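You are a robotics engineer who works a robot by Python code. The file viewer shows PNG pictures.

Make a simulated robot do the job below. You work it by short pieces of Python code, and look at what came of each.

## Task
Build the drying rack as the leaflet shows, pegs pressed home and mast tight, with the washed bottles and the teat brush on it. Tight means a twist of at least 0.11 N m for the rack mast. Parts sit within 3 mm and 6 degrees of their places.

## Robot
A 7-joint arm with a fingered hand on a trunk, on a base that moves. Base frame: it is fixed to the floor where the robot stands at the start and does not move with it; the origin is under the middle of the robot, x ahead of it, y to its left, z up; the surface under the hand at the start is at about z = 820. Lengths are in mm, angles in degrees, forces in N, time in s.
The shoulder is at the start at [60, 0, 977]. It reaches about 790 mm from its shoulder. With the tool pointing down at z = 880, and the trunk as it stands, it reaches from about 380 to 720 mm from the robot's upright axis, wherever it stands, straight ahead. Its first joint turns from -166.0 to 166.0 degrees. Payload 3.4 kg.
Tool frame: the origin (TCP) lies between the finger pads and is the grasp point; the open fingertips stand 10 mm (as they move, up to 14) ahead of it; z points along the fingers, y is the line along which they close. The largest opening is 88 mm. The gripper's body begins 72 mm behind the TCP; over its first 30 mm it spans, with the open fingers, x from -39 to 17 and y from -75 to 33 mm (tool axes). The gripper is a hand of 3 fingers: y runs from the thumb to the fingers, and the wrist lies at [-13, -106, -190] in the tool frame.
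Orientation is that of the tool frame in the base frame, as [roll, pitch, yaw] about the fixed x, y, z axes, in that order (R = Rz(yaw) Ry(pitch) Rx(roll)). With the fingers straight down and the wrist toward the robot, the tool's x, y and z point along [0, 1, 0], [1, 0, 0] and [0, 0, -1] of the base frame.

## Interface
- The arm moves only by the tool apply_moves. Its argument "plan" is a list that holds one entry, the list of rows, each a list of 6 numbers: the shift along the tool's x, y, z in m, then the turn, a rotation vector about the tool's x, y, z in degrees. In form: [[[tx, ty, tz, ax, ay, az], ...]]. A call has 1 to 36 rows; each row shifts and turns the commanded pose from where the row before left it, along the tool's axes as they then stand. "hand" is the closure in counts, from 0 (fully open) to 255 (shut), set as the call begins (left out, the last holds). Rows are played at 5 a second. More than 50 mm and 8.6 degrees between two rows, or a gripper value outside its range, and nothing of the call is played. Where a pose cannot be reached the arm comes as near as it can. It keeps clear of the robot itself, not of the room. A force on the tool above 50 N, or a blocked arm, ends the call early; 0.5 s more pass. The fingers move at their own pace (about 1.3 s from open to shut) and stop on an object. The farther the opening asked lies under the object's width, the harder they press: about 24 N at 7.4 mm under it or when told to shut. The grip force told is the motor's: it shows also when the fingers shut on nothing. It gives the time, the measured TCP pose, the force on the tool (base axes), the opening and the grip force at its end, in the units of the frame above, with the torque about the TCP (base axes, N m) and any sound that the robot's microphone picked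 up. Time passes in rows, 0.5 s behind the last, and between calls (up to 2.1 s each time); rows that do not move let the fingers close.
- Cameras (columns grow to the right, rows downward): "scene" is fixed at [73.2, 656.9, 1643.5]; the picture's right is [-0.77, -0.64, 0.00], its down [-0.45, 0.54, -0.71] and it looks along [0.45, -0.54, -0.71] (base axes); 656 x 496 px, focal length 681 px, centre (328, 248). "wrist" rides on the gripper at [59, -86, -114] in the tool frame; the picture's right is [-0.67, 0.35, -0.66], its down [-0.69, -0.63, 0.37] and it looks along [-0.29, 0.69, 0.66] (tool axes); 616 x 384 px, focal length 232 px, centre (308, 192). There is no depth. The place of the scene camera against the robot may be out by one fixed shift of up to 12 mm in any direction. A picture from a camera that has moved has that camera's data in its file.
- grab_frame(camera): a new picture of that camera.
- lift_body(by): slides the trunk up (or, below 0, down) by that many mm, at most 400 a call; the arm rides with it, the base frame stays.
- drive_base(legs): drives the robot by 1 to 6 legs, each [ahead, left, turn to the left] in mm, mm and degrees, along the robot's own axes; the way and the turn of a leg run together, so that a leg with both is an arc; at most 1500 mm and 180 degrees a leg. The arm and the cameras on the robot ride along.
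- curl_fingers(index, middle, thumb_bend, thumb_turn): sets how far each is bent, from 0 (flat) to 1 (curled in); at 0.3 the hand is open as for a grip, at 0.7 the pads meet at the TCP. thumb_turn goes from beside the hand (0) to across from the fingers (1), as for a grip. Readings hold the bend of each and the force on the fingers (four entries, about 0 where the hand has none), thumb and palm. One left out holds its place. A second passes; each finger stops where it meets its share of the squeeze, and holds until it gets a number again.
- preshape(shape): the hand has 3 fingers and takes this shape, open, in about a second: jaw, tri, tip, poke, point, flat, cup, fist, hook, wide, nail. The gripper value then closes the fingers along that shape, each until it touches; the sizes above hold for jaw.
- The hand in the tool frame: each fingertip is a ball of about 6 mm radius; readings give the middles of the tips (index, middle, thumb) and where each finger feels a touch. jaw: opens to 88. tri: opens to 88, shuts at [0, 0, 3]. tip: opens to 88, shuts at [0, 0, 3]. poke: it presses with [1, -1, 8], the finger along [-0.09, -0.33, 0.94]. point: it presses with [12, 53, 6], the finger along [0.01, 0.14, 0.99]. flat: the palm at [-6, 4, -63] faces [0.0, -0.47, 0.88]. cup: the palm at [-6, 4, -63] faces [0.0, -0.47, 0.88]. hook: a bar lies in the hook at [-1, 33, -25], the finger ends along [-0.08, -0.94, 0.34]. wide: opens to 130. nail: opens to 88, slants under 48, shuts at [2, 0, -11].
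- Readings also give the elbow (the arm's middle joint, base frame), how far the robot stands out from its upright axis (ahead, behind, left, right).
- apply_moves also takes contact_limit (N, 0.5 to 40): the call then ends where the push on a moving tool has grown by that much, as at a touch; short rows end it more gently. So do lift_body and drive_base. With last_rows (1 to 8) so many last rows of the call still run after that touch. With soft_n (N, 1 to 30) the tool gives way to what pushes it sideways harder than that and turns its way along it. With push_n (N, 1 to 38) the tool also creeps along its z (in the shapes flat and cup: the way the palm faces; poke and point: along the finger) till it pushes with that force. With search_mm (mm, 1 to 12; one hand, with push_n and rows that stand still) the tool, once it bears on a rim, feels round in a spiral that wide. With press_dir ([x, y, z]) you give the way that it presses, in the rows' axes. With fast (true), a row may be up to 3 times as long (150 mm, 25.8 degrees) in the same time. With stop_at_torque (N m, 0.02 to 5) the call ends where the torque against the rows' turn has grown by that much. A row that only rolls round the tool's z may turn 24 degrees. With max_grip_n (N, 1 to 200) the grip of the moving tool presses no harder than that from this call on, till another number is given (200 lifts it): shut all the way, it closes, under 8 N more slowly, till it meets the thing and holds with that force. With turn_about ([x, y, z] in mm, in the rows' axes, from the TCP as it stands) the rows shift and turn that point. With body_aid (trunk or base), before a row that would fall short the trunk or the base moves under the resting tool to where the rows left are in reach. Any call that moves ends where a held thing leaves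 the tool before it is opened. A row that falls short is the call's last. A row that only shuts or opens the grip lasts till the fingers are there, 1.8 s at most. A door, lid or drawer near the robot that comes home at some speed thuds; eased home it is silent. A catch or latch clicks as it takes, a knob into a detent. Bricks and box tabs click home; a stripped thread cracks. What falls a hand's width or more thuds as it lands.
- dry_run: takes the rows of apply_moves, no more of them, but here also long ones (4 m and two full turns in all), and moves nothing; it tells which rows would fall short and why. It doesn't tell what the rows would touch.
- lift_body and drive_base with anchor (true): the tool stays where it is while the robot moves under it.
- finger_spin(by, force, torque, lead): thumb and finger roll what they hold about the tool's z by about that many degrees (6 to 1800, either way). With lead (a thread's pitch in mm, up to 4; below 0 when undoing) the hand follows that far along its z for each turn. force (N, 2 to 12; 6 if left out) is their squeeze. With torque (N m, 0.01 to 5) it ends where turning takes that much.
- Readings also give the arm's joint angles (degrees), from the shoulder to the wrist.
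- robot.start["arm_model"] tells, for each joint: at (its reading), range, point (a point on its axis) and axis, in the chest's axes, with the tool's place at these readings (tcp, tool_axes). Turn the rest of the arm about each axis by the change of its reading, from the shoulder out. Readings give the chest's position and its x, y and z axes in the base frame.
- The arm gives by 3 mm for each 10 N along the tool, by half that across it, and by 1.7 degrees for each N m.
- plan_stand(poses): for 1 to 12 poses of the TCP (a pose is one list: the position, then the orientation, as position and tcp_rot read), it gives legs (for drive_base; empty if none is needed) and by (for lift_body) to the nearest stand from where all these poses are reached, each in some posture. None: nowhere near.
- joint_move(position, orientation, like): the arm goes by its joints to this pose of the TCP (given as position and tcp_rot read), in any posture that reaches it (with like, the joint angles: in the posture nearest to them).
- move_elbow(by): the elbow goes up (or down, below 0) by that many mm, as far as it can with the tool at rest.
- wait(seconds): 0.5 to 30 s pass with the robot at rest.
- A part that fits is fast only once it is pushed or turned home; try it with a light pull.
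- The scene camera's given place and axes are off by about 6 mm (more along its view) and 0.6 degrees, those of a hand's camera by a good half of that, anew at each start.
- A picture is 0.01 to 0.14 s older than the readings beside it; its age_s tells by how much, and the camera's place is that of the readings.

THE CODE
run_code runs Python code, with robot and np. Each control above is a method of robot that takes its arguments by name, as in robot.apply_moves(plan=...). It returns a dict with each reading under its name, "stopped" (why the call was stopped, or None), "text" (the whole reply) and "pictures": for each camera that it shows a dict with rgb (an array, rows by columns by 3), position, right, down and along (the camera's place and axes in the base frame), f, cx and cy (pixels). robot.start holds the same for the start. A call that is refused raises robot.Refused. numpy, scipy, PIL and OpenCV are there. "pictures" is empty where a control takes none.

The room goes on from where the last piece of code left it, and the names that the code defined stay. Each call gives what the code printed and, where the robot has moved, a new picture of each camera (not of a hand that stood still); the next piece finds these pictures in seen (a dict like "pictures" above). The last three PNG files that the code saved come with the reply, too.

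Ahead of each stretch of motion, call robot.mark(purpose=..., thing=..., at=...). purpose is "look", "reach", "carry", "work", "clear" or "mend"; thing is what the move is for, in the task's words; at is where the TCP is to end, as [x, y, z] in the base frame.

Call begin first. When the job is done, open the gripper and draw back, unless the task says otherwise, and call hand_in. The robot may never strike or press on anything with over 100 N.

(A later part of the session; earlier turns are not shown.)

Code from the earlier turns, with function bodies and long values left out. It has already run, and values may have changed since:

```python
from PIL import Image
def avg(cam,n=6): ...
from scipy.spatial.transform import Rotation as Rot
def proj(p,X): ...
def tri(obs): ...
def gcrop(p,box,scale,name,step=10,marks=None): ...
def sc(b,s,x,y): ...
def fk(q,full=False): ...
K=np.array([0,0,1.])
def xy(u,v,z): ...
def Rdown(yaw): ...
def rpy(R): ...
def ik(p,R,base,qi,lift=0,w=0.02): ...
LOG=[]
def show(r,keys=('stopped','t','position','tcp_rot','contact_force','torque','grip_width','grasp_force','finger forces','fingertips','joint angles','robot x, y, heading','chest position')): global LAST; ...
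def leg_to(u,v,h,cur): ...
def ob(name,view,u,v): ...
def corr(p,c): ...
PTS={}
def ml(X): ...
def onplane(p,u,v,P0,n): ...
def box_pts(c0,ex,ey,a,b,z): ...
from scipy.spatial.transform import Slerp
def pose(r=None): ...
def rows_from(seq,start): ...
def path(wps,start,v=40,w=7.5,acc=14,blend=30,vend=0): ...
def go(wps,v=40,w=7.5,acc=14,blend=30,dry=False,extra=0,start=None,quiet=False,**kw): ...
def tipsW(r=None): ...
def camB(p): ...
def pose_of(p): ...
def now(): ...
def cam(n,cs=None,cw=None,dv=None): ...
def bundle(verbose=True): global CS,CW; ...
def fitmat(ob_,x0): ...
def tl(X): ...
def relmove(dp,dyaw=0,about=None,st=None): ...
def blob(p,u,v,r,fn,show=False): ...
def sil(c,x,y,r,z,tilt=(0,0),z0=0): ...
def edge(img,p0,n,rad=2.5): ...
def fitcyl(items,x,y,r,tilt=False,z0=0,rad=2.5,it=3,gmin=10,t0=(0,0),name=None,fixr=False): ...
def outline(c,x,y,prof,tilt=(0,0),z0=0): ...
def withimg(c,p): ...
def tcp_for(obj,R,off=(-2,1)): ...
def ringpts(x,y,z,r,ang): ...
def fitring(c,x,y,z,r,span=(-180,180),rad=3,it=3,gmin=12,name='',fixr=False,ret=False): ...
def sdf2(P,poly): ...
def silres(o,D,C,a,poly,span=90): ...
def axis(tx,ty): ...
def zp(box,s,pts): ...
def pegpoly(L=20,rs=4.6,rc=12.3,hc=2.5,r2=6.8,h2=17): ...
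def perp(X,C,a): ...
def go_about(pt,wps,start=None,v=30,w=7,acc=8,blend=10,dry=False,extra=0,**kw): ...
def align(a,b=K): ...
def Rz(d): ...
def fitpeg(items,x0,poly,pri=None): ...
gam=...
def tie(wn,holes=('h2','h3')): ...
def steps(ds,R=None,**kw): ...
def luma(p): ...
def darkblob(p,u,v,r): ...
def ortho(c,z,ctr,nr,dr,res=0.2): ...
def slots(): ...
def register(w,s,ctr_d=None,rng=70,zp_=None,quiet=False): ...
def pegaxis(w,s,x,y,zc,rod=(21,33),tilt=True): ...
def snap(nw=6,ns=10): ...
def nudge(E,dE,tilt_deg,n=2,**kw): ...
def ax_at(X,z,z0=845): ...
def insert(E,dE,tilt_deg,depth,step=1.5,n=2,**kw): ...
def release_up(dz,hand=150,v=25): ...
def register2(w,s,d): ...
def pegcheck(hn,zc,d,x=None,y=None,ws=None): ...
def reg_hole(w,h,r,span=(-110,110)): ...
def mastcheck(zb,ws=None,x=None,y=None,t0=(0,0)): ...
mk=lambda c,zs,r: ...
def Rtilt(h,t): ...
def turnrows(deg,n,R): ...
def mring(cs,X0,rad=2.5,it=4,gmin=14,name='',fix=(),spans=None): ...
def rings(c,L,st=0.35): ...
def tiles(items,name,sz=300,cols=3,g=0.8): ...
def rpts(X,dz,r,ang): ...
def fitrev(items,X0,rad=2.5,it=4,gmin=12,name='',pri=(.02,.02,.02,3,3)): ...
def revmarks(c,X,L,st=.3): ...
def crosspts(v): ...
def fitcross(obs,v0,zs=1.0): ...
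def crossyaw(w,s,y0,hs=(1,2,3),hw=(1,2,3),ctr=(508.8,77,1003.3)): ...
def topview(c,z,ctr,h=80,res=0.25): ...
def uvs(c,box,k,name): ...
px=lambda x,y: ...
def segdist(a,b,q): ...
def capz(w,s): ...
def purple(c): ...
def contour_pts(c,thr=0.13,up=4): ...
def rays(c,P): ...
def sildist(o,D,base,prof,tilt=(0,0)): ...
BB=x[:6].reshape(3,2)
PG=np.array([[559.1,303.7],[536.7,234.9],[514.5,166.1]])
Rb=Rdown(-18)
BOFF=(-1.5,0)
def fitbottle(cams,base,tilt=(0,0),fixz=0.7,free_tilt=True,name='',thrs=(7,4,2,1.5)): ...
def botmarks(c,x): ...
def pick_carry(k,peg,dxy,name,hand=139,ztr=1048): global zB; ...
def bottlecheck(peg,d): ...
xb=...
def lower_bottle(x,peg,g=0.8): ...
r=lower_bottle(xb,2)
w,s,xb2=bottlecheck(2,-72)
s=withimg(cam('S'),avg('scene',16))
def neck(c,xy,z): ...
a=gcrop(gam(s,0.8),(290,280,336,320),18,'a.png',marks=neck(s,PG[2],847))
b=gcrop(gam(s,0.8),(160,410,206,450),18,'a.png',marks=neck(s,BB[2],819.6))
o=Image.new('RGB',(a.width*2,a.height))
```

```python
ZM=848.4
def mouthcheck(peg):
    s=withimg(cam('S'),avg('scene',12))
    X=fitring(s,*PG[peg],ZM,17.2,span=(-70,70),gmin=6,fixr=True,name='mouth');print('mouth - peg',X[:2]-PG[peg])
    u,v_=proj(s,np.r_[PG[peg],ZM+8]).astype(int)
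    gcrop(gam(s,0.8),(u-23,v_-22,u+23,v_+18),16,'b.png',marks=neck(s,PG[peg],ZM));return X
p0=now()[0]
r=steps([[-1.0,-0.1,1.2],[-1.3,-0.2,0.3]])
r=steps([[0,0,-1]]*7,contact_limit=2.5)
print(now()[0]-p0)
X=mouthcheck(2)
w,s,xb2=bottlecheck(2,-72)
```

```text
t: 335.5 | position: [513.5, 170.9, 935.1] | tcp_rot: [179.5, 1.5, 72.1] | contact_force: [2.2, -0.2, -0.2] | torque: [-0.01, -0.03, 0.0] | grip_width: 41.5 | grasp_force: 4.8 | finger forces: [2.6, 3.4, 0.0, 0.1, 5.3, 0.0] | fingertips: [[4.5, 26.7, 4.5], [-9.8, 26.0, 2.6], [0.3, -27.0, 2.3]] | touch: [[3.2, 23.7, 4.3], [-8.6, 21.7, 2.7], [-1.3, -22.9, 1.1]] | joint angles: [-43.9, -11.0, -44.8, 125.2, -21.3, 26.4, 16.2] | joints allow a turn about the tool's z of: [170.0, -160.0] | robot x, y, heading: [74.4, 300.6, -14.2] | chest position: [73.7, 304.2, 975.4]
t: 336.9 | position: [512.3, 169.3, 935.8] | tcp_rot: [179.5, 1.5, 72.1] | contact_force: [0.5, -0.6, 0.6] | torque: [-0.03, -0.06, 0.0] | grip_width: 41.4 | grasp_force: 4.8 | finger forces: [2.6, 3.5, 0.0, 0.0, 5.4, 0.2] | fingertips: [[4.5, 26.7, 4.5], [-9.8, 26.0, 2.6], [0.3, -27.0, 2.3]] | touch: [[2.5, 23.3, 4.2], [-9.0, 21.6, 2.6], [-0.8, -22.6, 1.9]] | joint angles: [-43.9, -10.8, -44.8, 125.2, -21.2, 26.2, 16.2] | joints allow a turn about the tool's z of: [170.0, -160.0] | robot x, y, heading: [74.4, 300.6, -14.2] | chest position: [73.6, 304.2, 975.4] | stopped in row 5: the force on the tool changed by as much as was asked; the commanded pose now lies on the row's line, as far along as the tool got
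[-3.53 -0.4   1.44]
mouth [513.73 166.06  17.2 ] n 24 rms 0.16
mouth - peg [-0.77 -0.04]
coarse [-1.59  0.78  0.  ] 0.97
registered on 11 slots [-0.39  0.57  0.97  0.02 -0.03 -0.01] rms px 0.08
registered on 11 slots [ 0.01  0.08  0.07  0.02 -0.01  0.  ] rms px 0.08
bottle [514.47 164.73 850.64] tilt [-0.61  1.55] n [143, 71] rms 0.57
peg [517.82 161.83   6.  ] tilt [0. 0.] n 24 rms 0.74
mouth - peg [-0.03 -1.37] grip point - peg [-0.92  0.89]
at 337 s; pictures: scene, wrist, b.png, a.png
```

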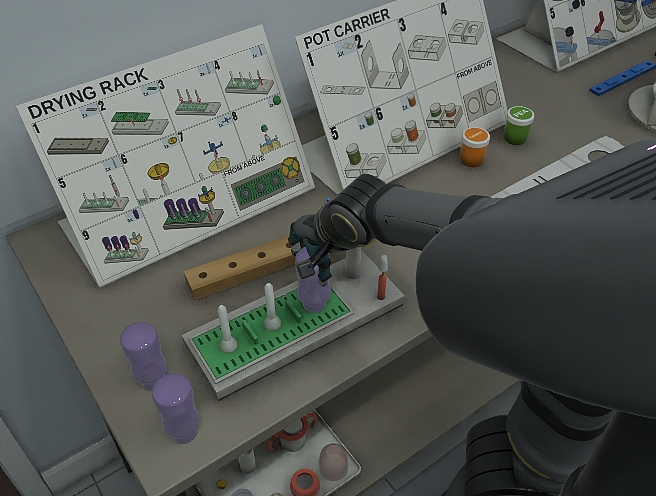

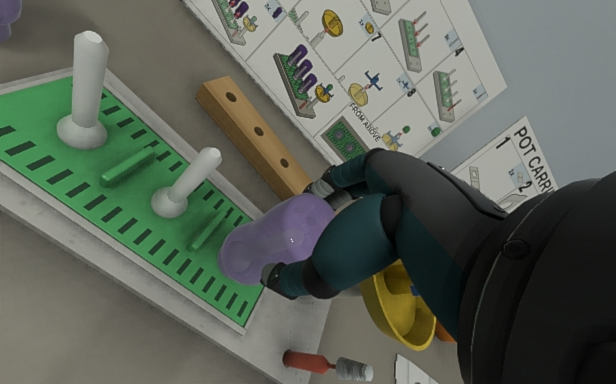

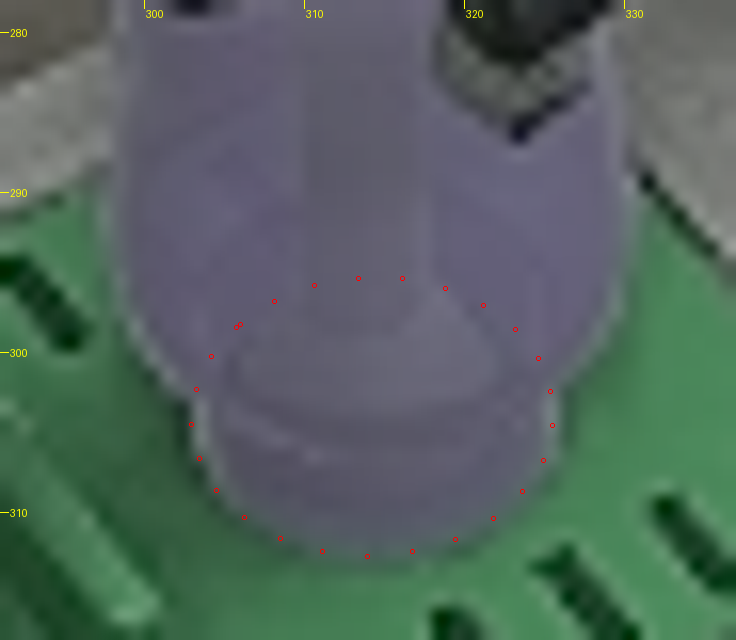

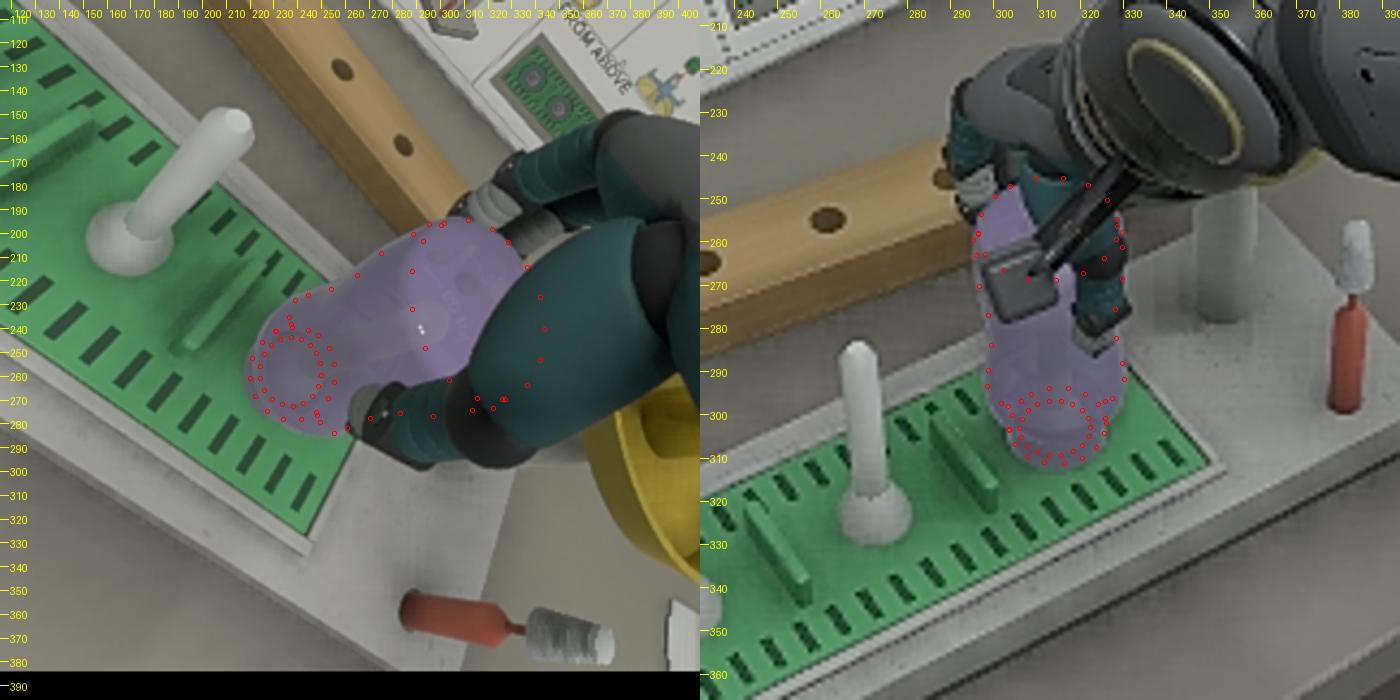

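```python
def release_and_reach(k,name_old,name_new,off=(-1.5,-0.5)):
    st=now();p,R=st
    Bg=tcp_for(BB[k]+off,Rb,BOFF)
    wps=[((0.75*p+0.25*Bg)*[1,1,0]+K*992,Rb),(Bg+K*975,Rb),(Bg+K*904,Rb)]
    txt=robot.dry_run(plan=[rows_from(path([(p+K*45,R)]+wps,st),st)])['text']
    if 'every row' not in txt: print(txt);return None
    robot.mark(purpose='clear',thing=name_old,at=list(map(float,p+K*45)))
    seq=[(p,R)]*2+path([(p+K*45,R)],st,v=25,acc=9,vend=15)
    r=robot.apply_moves(plan=[rows_from(seq,st)],hand=55);show(r)
    robot.mark(purpose='reach',thing=name_new,at=list(map(float,Bg+K*904)))
    r=go(wps,start=now(),v=42,acc=11,blend=28,hand=55)
    w,s,_=snap();p,R=now();print(p,Bg)
    xb=fitbottle([w],np.r_[BB[k]+off,819.6],free_tilt=False,name='bottle');t=R.T@(np.r_[xb[:2],p[2]]-p);print('in tool',t)
    tiles([(c,[*BB[k],880],80,botmarks(c,xb)) for c in (w,s)],'a.png',sz=700,cols=2)
    return (R@np.r_[t[:2]-BOFF,0])[:2]
dxy=release_and_reach(1,'first bottle','second bottle');print(dxy)
X=mouthcheck(2)
```

```text
t: 339.7 | position: [514.3, 170.0, 981.0] | tcp_rot: [179.5, 1.5, 72.1] | contact_force: [-0.3, -0.9, -0.4] | torque: [-0.02, 0.03, -0.02] | grip_width: 69.3 | grasp_force: 0.1 | finger forces: [0.0, 0.1, 0.0, 0.0, 0.0, 0.0] | fingertips: [[5.2, 40.6, 3.4], [-9.1, 40.4, 3.1], [0.1, -40.7, 2.1]] | joint angles: [-43.1, -14.6, -41.9, 119.2, -21.6, 35.6, 15.7] | joints allow a turn about the tool's z of: [140.0, -140.0] | robot x, y, heading: [74.4, 300.6, -14.2] | chest position: [73.6, 304.2, 975.5]
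t: 342.8 | position: [615.7, 401.7, 902.1] | tcp_rot: [179.9, 0.3, 72.0] | contact_force: [0.2, 0.8, -0.1] | torque: [-0.01, -0.01, 0.01] | grip_width: 69.3 | grasp_force: 0.1 | finger forces: [0.1, 0.0, 0.0, 0.0, 0.1, 0.1] | fingertips: [[5.2, 40.6, 3.4], [-9.1, 40.4, 3.1], [0.1, -40.7, 2.1]] | joint angles: [-55.6, 19.6, -25.6, 100.8, -24.7, 33.5, 54.7] | joints allow a turn about the tool's z of: [90.0, -140.0] | robot x, y, heading: [74.4, 300.6, -14.2] | chest position: [74.3, 303.5, 975.2]
   rows 12 err [-2.18 -0.55 -1.9 ]
[616.07 402.88 902.23] [617.88 402.25   0.  ]
bottle [618.83 402.12 819.65] tilt [0. 0.] n [173] rms 0.45
in tool [0.14 2.85 0.01]
[3.22 0.67]
mouth [515.12 172.97  17.2 ] n 3 rms 0.01
mouth - peg [0.62 6.87]
at 343 s; pictures: scene, wrist, a.png, b.png
```

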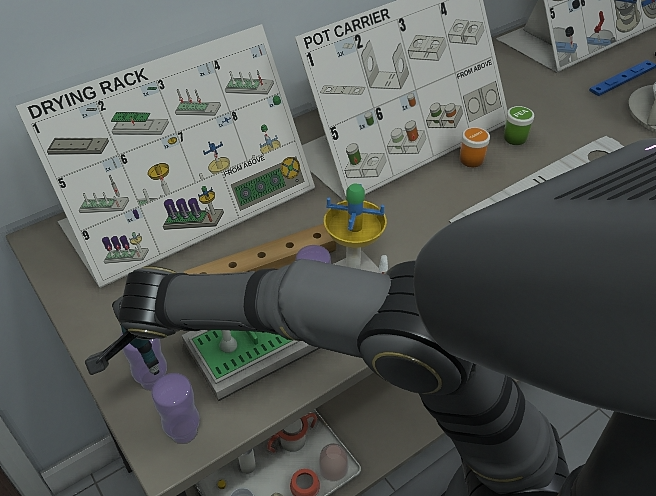

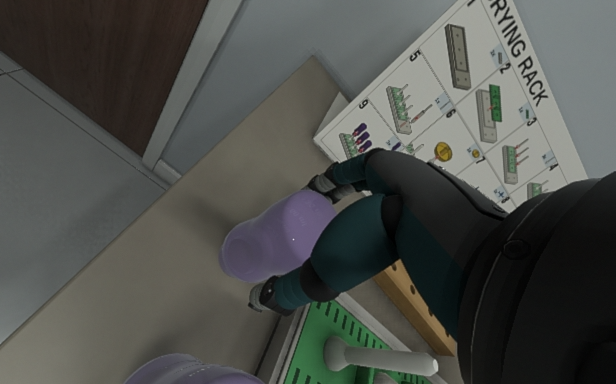

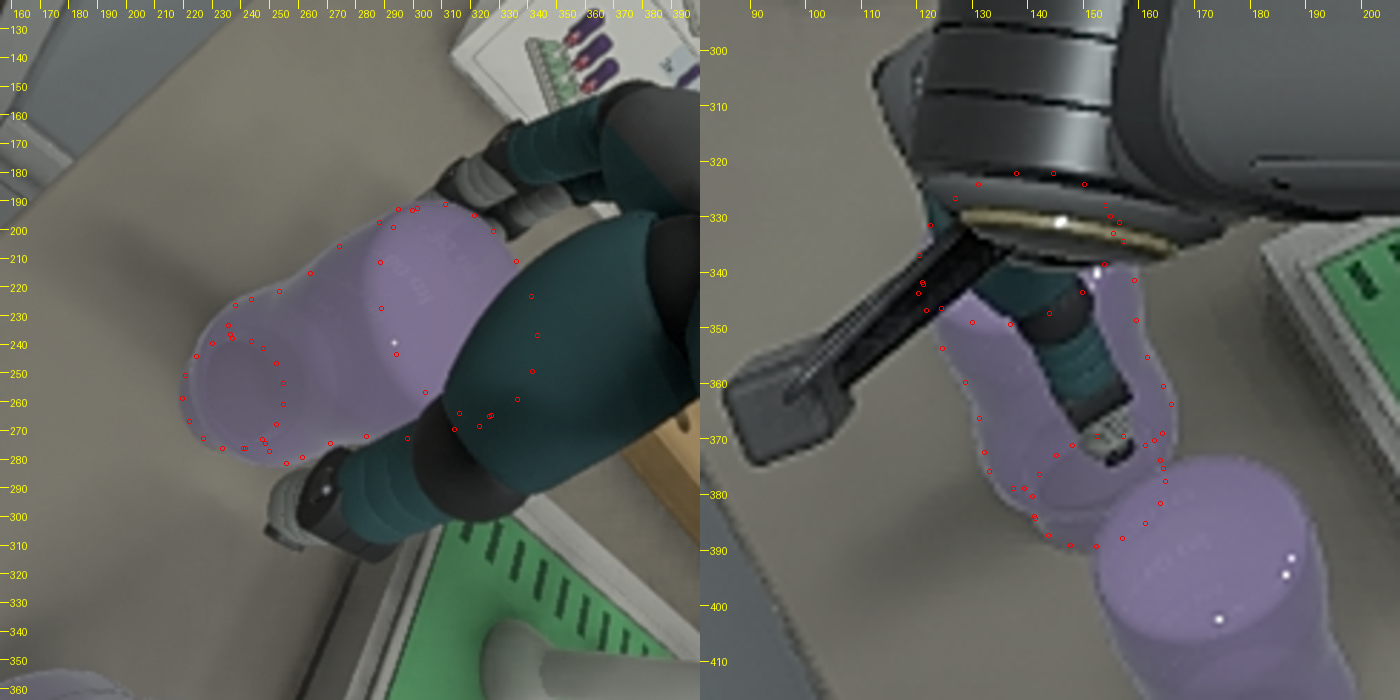

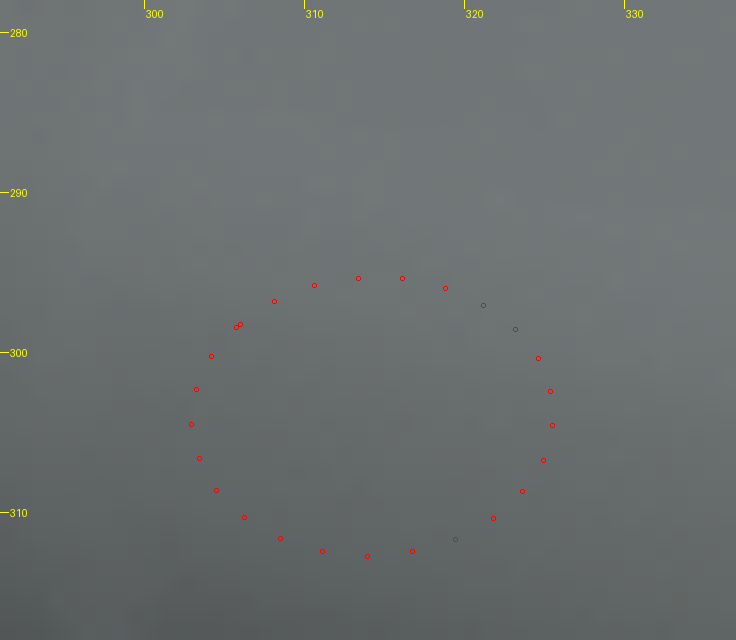

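```python
r=pick_carry(1,1,dxy,'second bottle',ztr=1044)
if r:
    w,s,xb=bottlecheck(1,0)
    X=mouthcheck(2)
```

```text
t: 344.4 | position: [620.5, 402.6, 903.5] | tcp_rot: [179.9, 0.3, 72.0] | contact_force: [-0.4, -0.8, 0.6] | mean force: [0.19, 0.33, 0.15] | torque: [-0.03, -0.03, -0.02] | grip_width: 39.9 | grasp_force: 4.5 | finger forces: [5.0, 4.0, 0.0, 0.0, 9.1, 0.0] | fingertips: [[4.6, 26.4, 3.4], [-8.9, 27.8, 3.1], [-0.3, -27.6, 2.1]] | touch: [[3.3, 22.5, 3.3], [-8.6, 22.7, 3.1], [-0.3, -23.0, 2.9]] | joint angles: [-55.1, 20.2, -25.3, 99.9, -24.1, 33.7, 54.0] | joints allow a turn about the tool's z of: [90.0, -140.0] | robot x, y, heading: [74.4, 300.6, -14.2] | chest position: [74.3, 303.5, 975.2]
t: 347.5 | position: [536.1, 237.6, 1021.9] | tcp_rot: [-179.7, 0.0, 72.0] | contact_force: [-0.7, 0.4, -0.3] | torque: [0.01, -0.03, 0.0] | grip_width: 41.8 | grasp_force: 4.9 | finger forces: [2.6, 2.9, 0.0, 0.0, 5.3, 0.1] | fingertips: [[4.6, 26.4, 3.4], [-8.9, 27.8, 3.1], [0.1, -28.1, 1.8]] | touch: [[2.7, 23.2, 2.9], [-7.9, 23.2, 3.3], [-0.3, -23.3, 2.2]] | joint angles: [-42.1, -11.5, -29.9, 110.6, -20.6, 45.0, 24.8] | joints allow a turn about the tool's z of: [120.0, -120.0] | robot x, y, heading: [74.4, 300.6, -14.2] | chest position: [74.0, 303.1, 975.2]
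   rows 13 err [-0.56  0.07 -1.69]
coarse [-1.19  0.39 -0.  ] 0.98
registered on 15 slots [-0.14  0.2   0.47 -0.03  0.    0.04] rms px 0.08
registered on 15 slots [ 0.02  0.01  0.07 -0.01 -0.01  0.01] rms px 0.07
bottle [536.01 235.2  938.33] tilt [ 1.24 -2.18] n [146, 105] rms 0.57
peg [536.96 235.35   6.  ] tilt [0. 0.] n 68 rms 0.63
mouth - peg [-0.69  0.3 ] grip point - peg [ 1.11 -2.87]
mouth [512.21 166.54  17.2 ] n 24 rms 0.38
mouth - peg [-2.29  0.44]
at 348 s; pictures: scene, wrist, a.png, b.png
```

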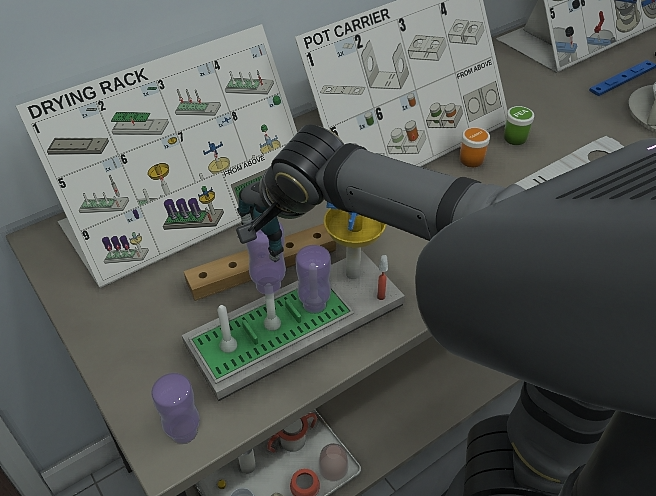

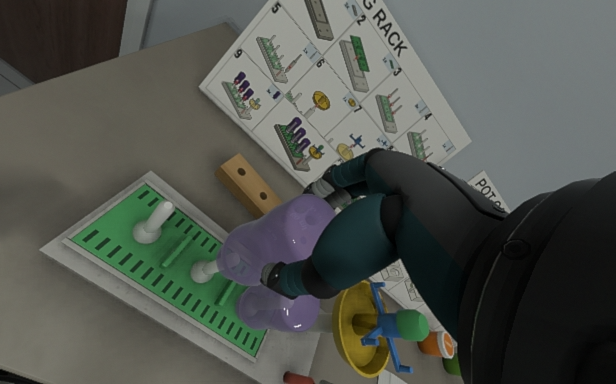

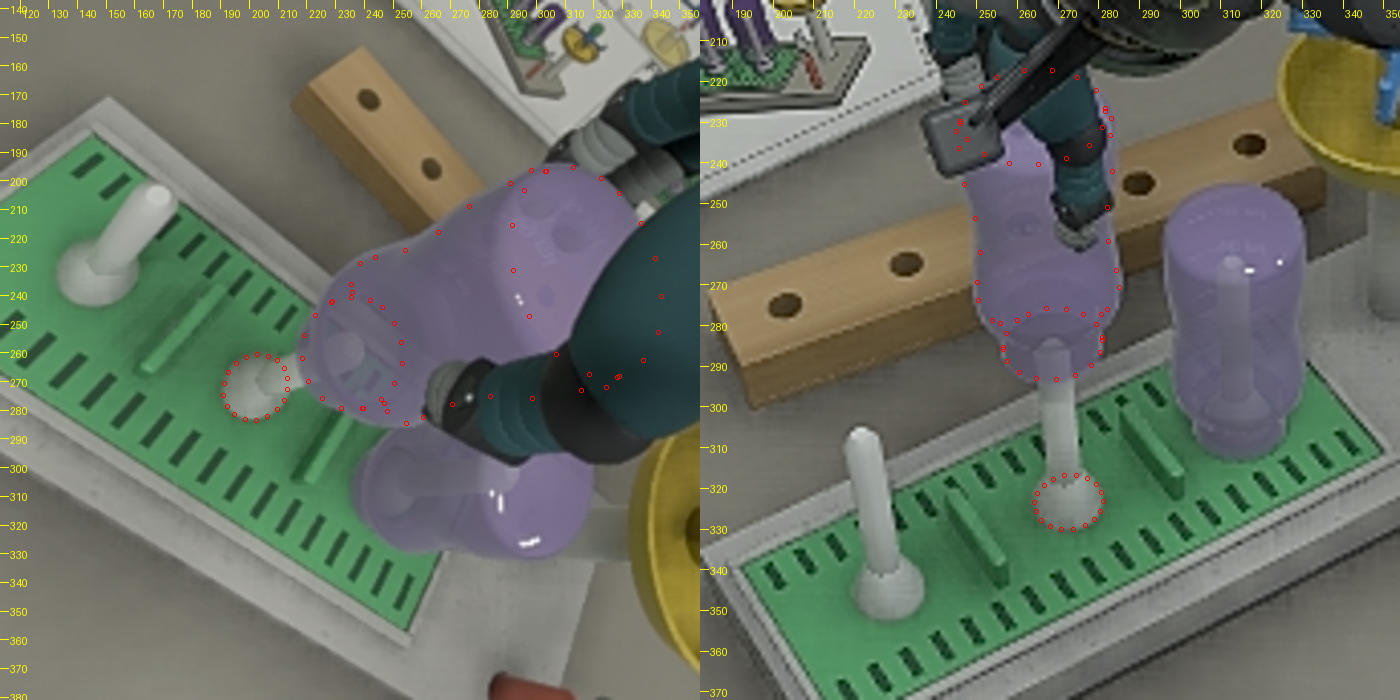

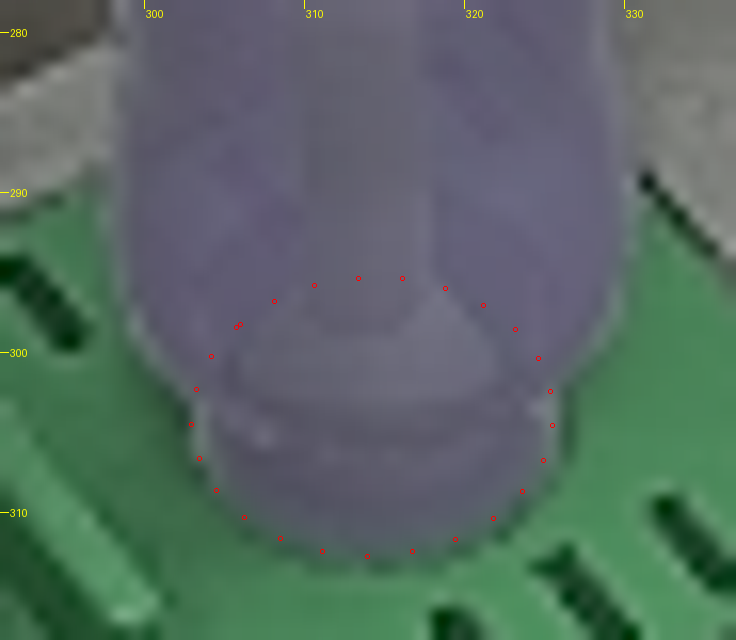

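```python
x1=fitbottle([w,s],np.r_[PG[2],ZM],free_tilt=False,fixz=0.05,name='first bottle',thrs=(3,2,1.5));print(x1[:2]-PG[2])
t1=mring([w,s],[*PG[2],ZM+102.5,23.3],name='top',rad=2,gmin=8,spans=[(150,290),(100,260)],fix=(2,));print(t1[:2]-PG[2])
def lower_near(x,peg,g=0.5,zend=852.5):
    st=now();p0,R0=st
    Rn=align(axis(*(g*np.degrees(x[3:]))))@R0
    gp=x[:2]+x[3:]*zB;mouth=gp-(1-g)*x[3:]*zB
    d=PG[peg]-(0.3*gp+0.7*mouth)
    tot=x[2]-zend
    dz=np.linspace(0,tot,int(np.ceil(tot/5))+1)[1:]
    sl=Slerp([0,1],Rot.from_matrix(np.array([R0,Rn])))
    seq=[(p0+np.r_[d*min(1,(i+1)/3),-z],sl(min(1,(i+1)/3)).as_matrix()) for i,z in enumerate(dz)]
    r=robot.apply_moves(plan=[rows_from(seq,st)],contact_limit=3);show(r)
    p=now()[0];print('moved',p-p0,'asked',d,'mouth z',x[2]+p[2]-p0[2]);return x[2]+p[2]-p0[2]
zm=lower_near(xb,1)
w,s,xb2=bottlecheck(1,0)
X=fitring(s,*PG[1],zm,17.2,span=(-70,70),gmin=6,fixr=True,name='mouth');print(X[:2]-PG[1])
X=fitring(w,*PG[1],zm,17.2,span=(-50,50),gmin=6,fixr=True,name='mouth, wrist');print(X[:2]-PG[1])
u,v_=proj(s,np.r_[PG[1],ZM+8]).astype(int)
gcrop(gam(s,0.8),(u-23,v_-22,u+23,v_+18),16,'b.png',marks=neck(s,PG[1],zm))
gcrop(gam(w,0.8),(200,180,340,300),8,'c.png',marks=neck(w,PG[1],zm))
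```

```text
first bottle [514.52 164.4  848.4 ] tilt [-0.  0.] n [107, 107] rms 0.57
[ 0.02 -1.7 ]
top [514.3  165.06 950.9   23.82] n [6, 21] rms 0.28
[-0.2  -1.04]
t: 351.9 | position: [535.5, 239.3, 936.3] | tcp_rot: [179.1, 0.6, 72.0] | contact_force: [-0.1, -0.4, -0.2] | torque: [0.0, -0.02, 0.02] | grip_width: 41.8 | grasp_force: 4.3 | finger forces: [2.5, 2.7, 0.1, 0.1, 4.8, 0.1] | fingertips: [[4.6, 26.4, 3.4], [-8.9, 27.8, 3.1], [0.1, -28.1, 1.8]] | touch: [[2.9, 22.4, 2.8], [-7.7, 22.3, 2.7], [-0.6, -23.1, 1.7]] | joint angles: [-38.8, -6.9, -28.2, 123.5, -26.4, 27.9, 32.9] | joints allow a turn about the tool's z of: [160.0, 0.0] | robot x, y, heading: [74.4, 300.6, -14.2] | chest position: [74.1, 303.1, 975.2]
moved [ -0.43   1.95 -86.09] asked [-0.48  1.76] mouth z 852.2460904076777
coarse [-1.19  0.39 -0.  ] 0.97
registered on 14 slots [-0.34  0.47  0.89 -0.04 -0.01  0.08] rms px 0.11
registered on 14 slots [ 0.07  0.02  0.06 -0.01 -0.02  0.02] rms px 0.11
bottle [536.72 234.02 851.96] tilt [0.21 0.49] n [147, 87] rms 0.52
peg [535.03 236.04   6.  ] tilt [0. 0.] n 18 rms 0.98
mouth - peg [ 0.02 -0.88] grip point - peg [ 0.32 -0.16]
mouth [535.3  236.42  17.2 ] n 24 rms 0.14
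[-1.4   1.52]
mouth, wrist [535.61 236.22  17.2 ] n 17 rms 0.08
[-1.09  1.32]
at 352 s; pictures: scene, wrist, a.png, b.png, c.png
```

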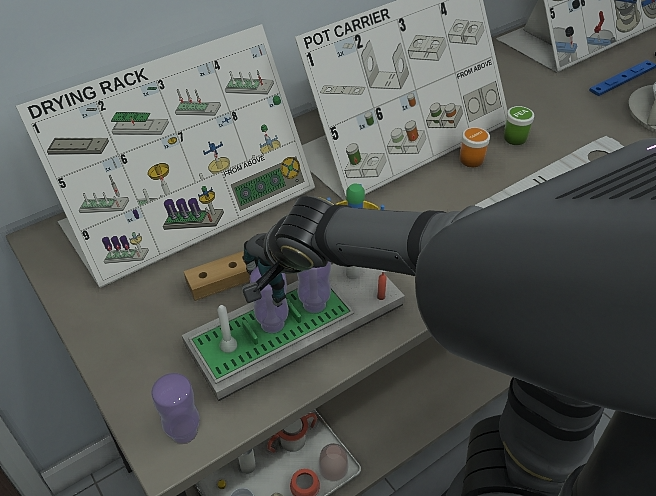

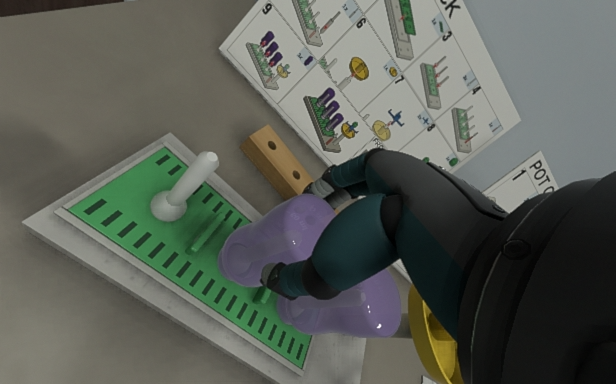

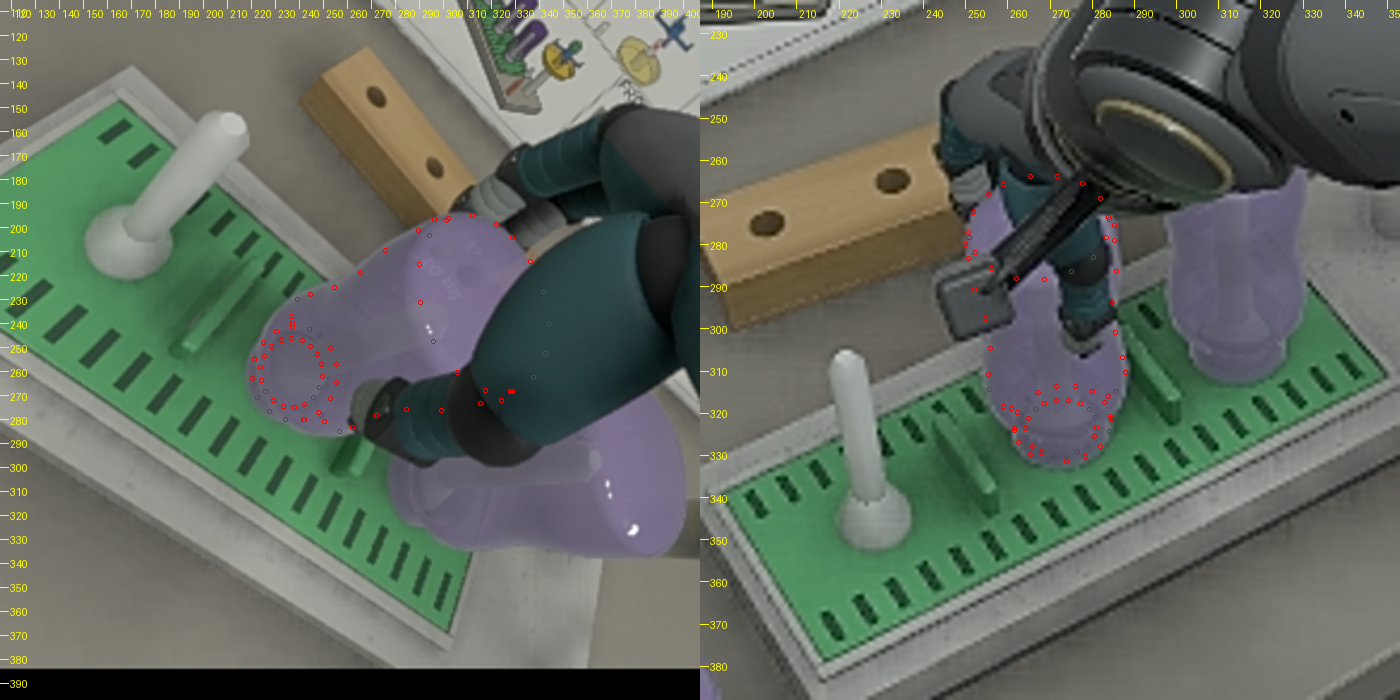

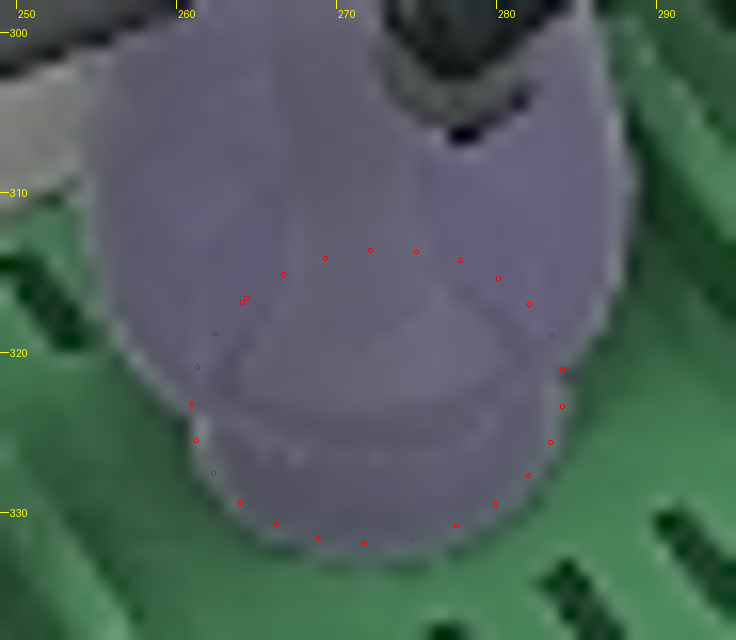

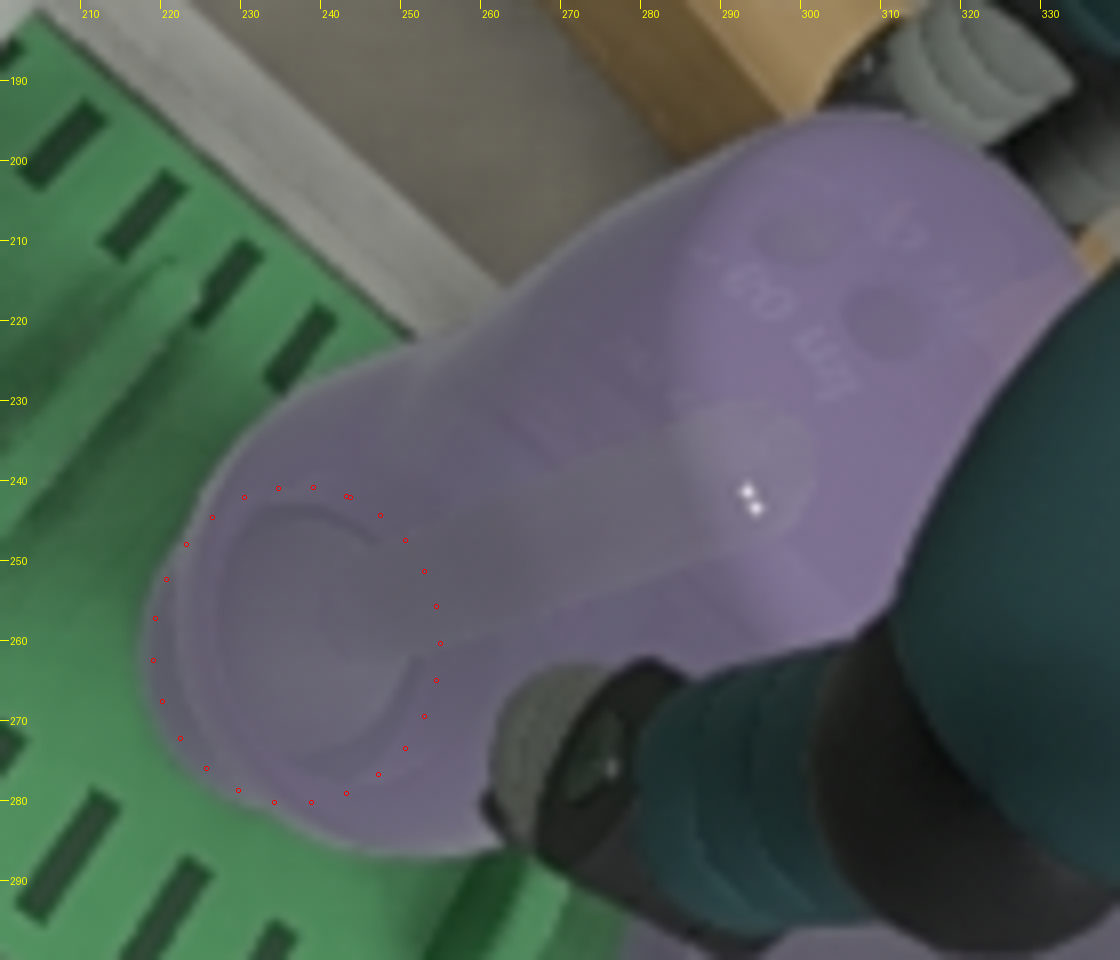

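```python
r=steps([[0,0,-1.3]]*6,contact_limit=2.2)
if r['stopped'] or 'stopped in row' in r['text']:
    X=mouthcheck(1)
    dxy=release_and_reach(2,'second bottle','third bottle',off=(0.3,0.8));print(dxy)
```

```text
t: 353.4 | position: [536.9, 240.4, 933.7] | tcp_rot: [179.1, 0.6, 72.0] | contact_force: [-0.5, -0.1, 1.6] | torque: [-0.02, 0.01, -0.01] | grip_width: 41.5 | grasp_force: 5.0 | finger forces: [2.5, 2.9, 0.1, 0.0, 4.9, 0.1] | fingertips: [[4.6, 26.4, 3.4], [-8.9, 27.8, 3.1], [0.1, -28.1, 1.8]] | touch: [[3.0, 22.9, 2.4], [-8.8, 22.4, 3.5], [-0.5, -23.0, 2.0]] | joint angles: [-38.7, -6.5, -28.1, 123.7, -26.5, 27.4, 33.2] | joints allow a turn about the tool's z of: [160.0, 0.0] | robot x, y, heading: [74.4, 300.6, -14.2] | chest position: [73.9, 303.1, 975.2] | stopped in row 5: the force on the tool changed by as much as was asked; the commanded pose now lies on the row's line, as far along as the tool got
mouth [536.54 235.9   17.2 ] n 24 rms 0.11
mouth - peg [-0.16  1.  ]
t: 356.2 | position: [535.3, 239.8, 978.4] | tcp_rot: [179.1, 0.6, 72.0] | contact_force: [0.1, -0.3, 0.3] | torque: [-0.01, 0.01, -0.01] | grip_width: 68.9 | grasp_force: 0.1 | finger forces: [0.0, 0.0, 0.0, 0.1, 0.0, 0.0] | fingertips: [[5.1, 41.1, 4.4], [-9.3, 39.0, 3.3], [-0.1, -41.3, 2.5]] | joint angles: [-39.1, -10.4, -27.1, 118.5, -24.4, 36.1, 29.8] | joints allow a turn about the tool's z of: [130.0, -140.0] | robot x, y, heading: [74.4, 300.6, -14.2] | chest position: [74.0, 303.1, 975.2]
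t: 358.8 | position: [522.4, 429.9, 905.6] | tcp_rot: [180.0, 0.3, 71.9] | contact_force: [0.2, 0.2, -0.1] | torque: [-0.03, 0.05, -0.03] | grip_width: 69.0 | grasp_force: 0.0 | finger forces: [0.1, 0.1, 0.1, 0.0, 0.0, 0.0] | fingertips: [[5.1, 41.1, 4.4], [-9.3, 39.0, 3.3], [-0.1, -41.3, 2.5]] | joint angles: [-46.5, 3.2, -2.8, 119.4, -44.2, 39.6, 78.0] | joints allow a turn about the tool's z of: [140.0, -20.0] | robot x, y, heading: [74.4, 300.6, -14.2] | chest position: [74.0, 303.4, 975.2]
   rows 10 err [-0.33 -1.19  1.6 ]
[522.93 429.46 905.18] [522.73 431.09   0.  ]
bottle [522.26 427.2  819.58] tilt [0. 0.] n [162] rms 0.47
in tool [-2.35  0.07  0.01]
[-0.2  -0.83]
at 359 s; pictures: scene, wrist, b.png, a.png
```

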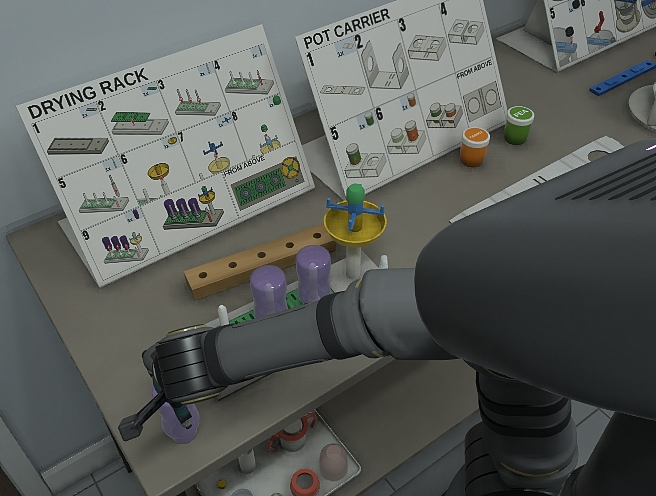

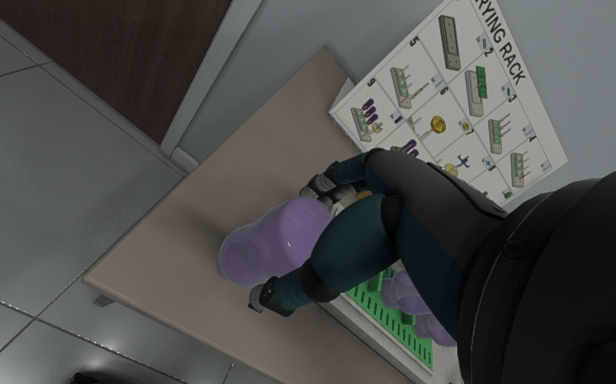

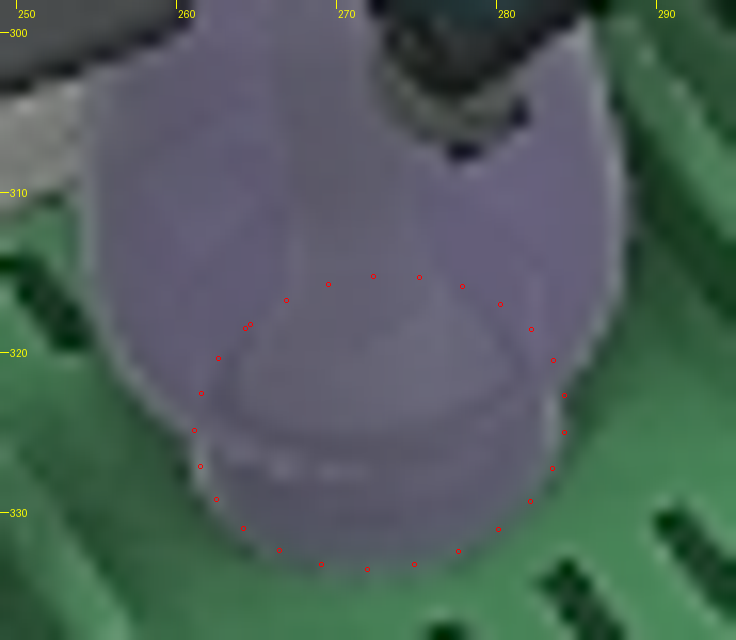

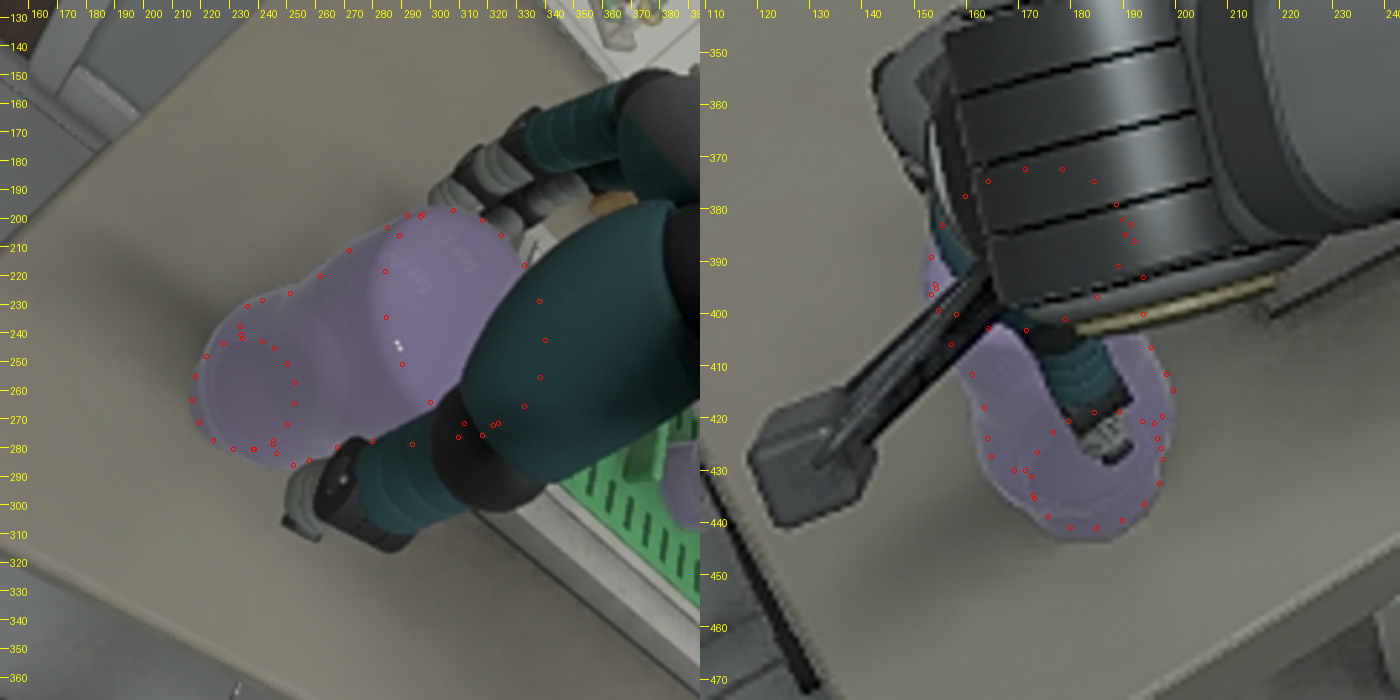

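```python
r=pick_carry(2,0,dxy,'third bottle',ztr=1044)
if r:
    w,s,xb=bottlecheck(0,72)
    X=mouthcheck(1)
```

```text
t: 360.9 | position: [523.6, 428.6, 904.8] | tcp_rot: [180.0, 0.3, 71.9] | contact_force: [0.7, 0.4, -0.7] | mean force: [0.4, 0.17, -0.09] | torque: [-0.01, -0.01, 0.0] | grip_width: 42.1 | grasp_force: 5.3 | finger forces: [2.4, 1.8, 0.0, 0.1, 4.5, 0.0] | fingertips: [[4.3, 26.9, 2.6], [-9.8, 26.7, 3.1], [0.3, -28.0, 3.3]] | touch: [[4.8, 22.8, 3.3], [-7.8, 23.3, 3.1], [1.0, -22.5, 2.3]] | joint angles: [-46.4, 3.3, -2.9, 119.3, -44.2, 39.5, 77.9] | joints allow a turn about the tool's z of: [140.0, -20.0] | robot x, y, heading: [74.4, 300.6, -14.2] | chest position: [74.1, 303.4, 975.2]
t: 363.6 | position: [559.3, 304.8, 1025.4] | tcp_rot: [179.6, -0.3, 72.0] | contact_force: [-0.5, 0.8, -0.6] | torque: [-0.01, -0.02, -0.04] | grip_width: 42.0 | grasp_force: 5.1 | finger forces: [2.8, 2.0, 0.0, 0.0, 4.8, 0.1] | fingertips: [[4.3, 26.9, 2.6], [-9.3, 27.5, 3.8], [-0.3, -27.9, 1.3]] | touch: [[3.9, 23.3, 2.9], [-6.7, 22.8, 3.3], [0.3, -22.9, 1.5]] | joint angles: [-36.2, -5.4, -14.5, 105.7, -22.2, 47.0, 35.8] | joints allow a turn about the tool's z of: [100.0, -130.0] | robot x, y, heading: [74.4, 300.6, -14.2] | chest position: [74.0, 303.2, 975.2]
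   rows 11 err [ 0.24 -1.53  0.73]
coarse [-1.5   0.23 -0.  ] 0.96
registered on 12 slots [ 0.42 -0.24 -0.68  0.02 -0.   -0.03] rms px 0.07
registered on 12 slots [ 0.07 -0.04 -0.14  0.01 -0.01 -0.01] rms px 0.06
bottle [558.85 307.69 940.35] tilt [ 1.7  -3.46] n [156, 123] rms 0.63
peg [559.16 304.05   6.  ] tilt [0. 0.] n 68 rms 0.67
mouth - peg [-0.25  3.99] grip point - peg [ 2.26 -1.13]
mouth [534.89 236.56  17.2 ] n 24 rms 0.33
mouth - peg [-1.81  1.66]
at 364 s; pictures: scene, wrist, a.png, b.png
```

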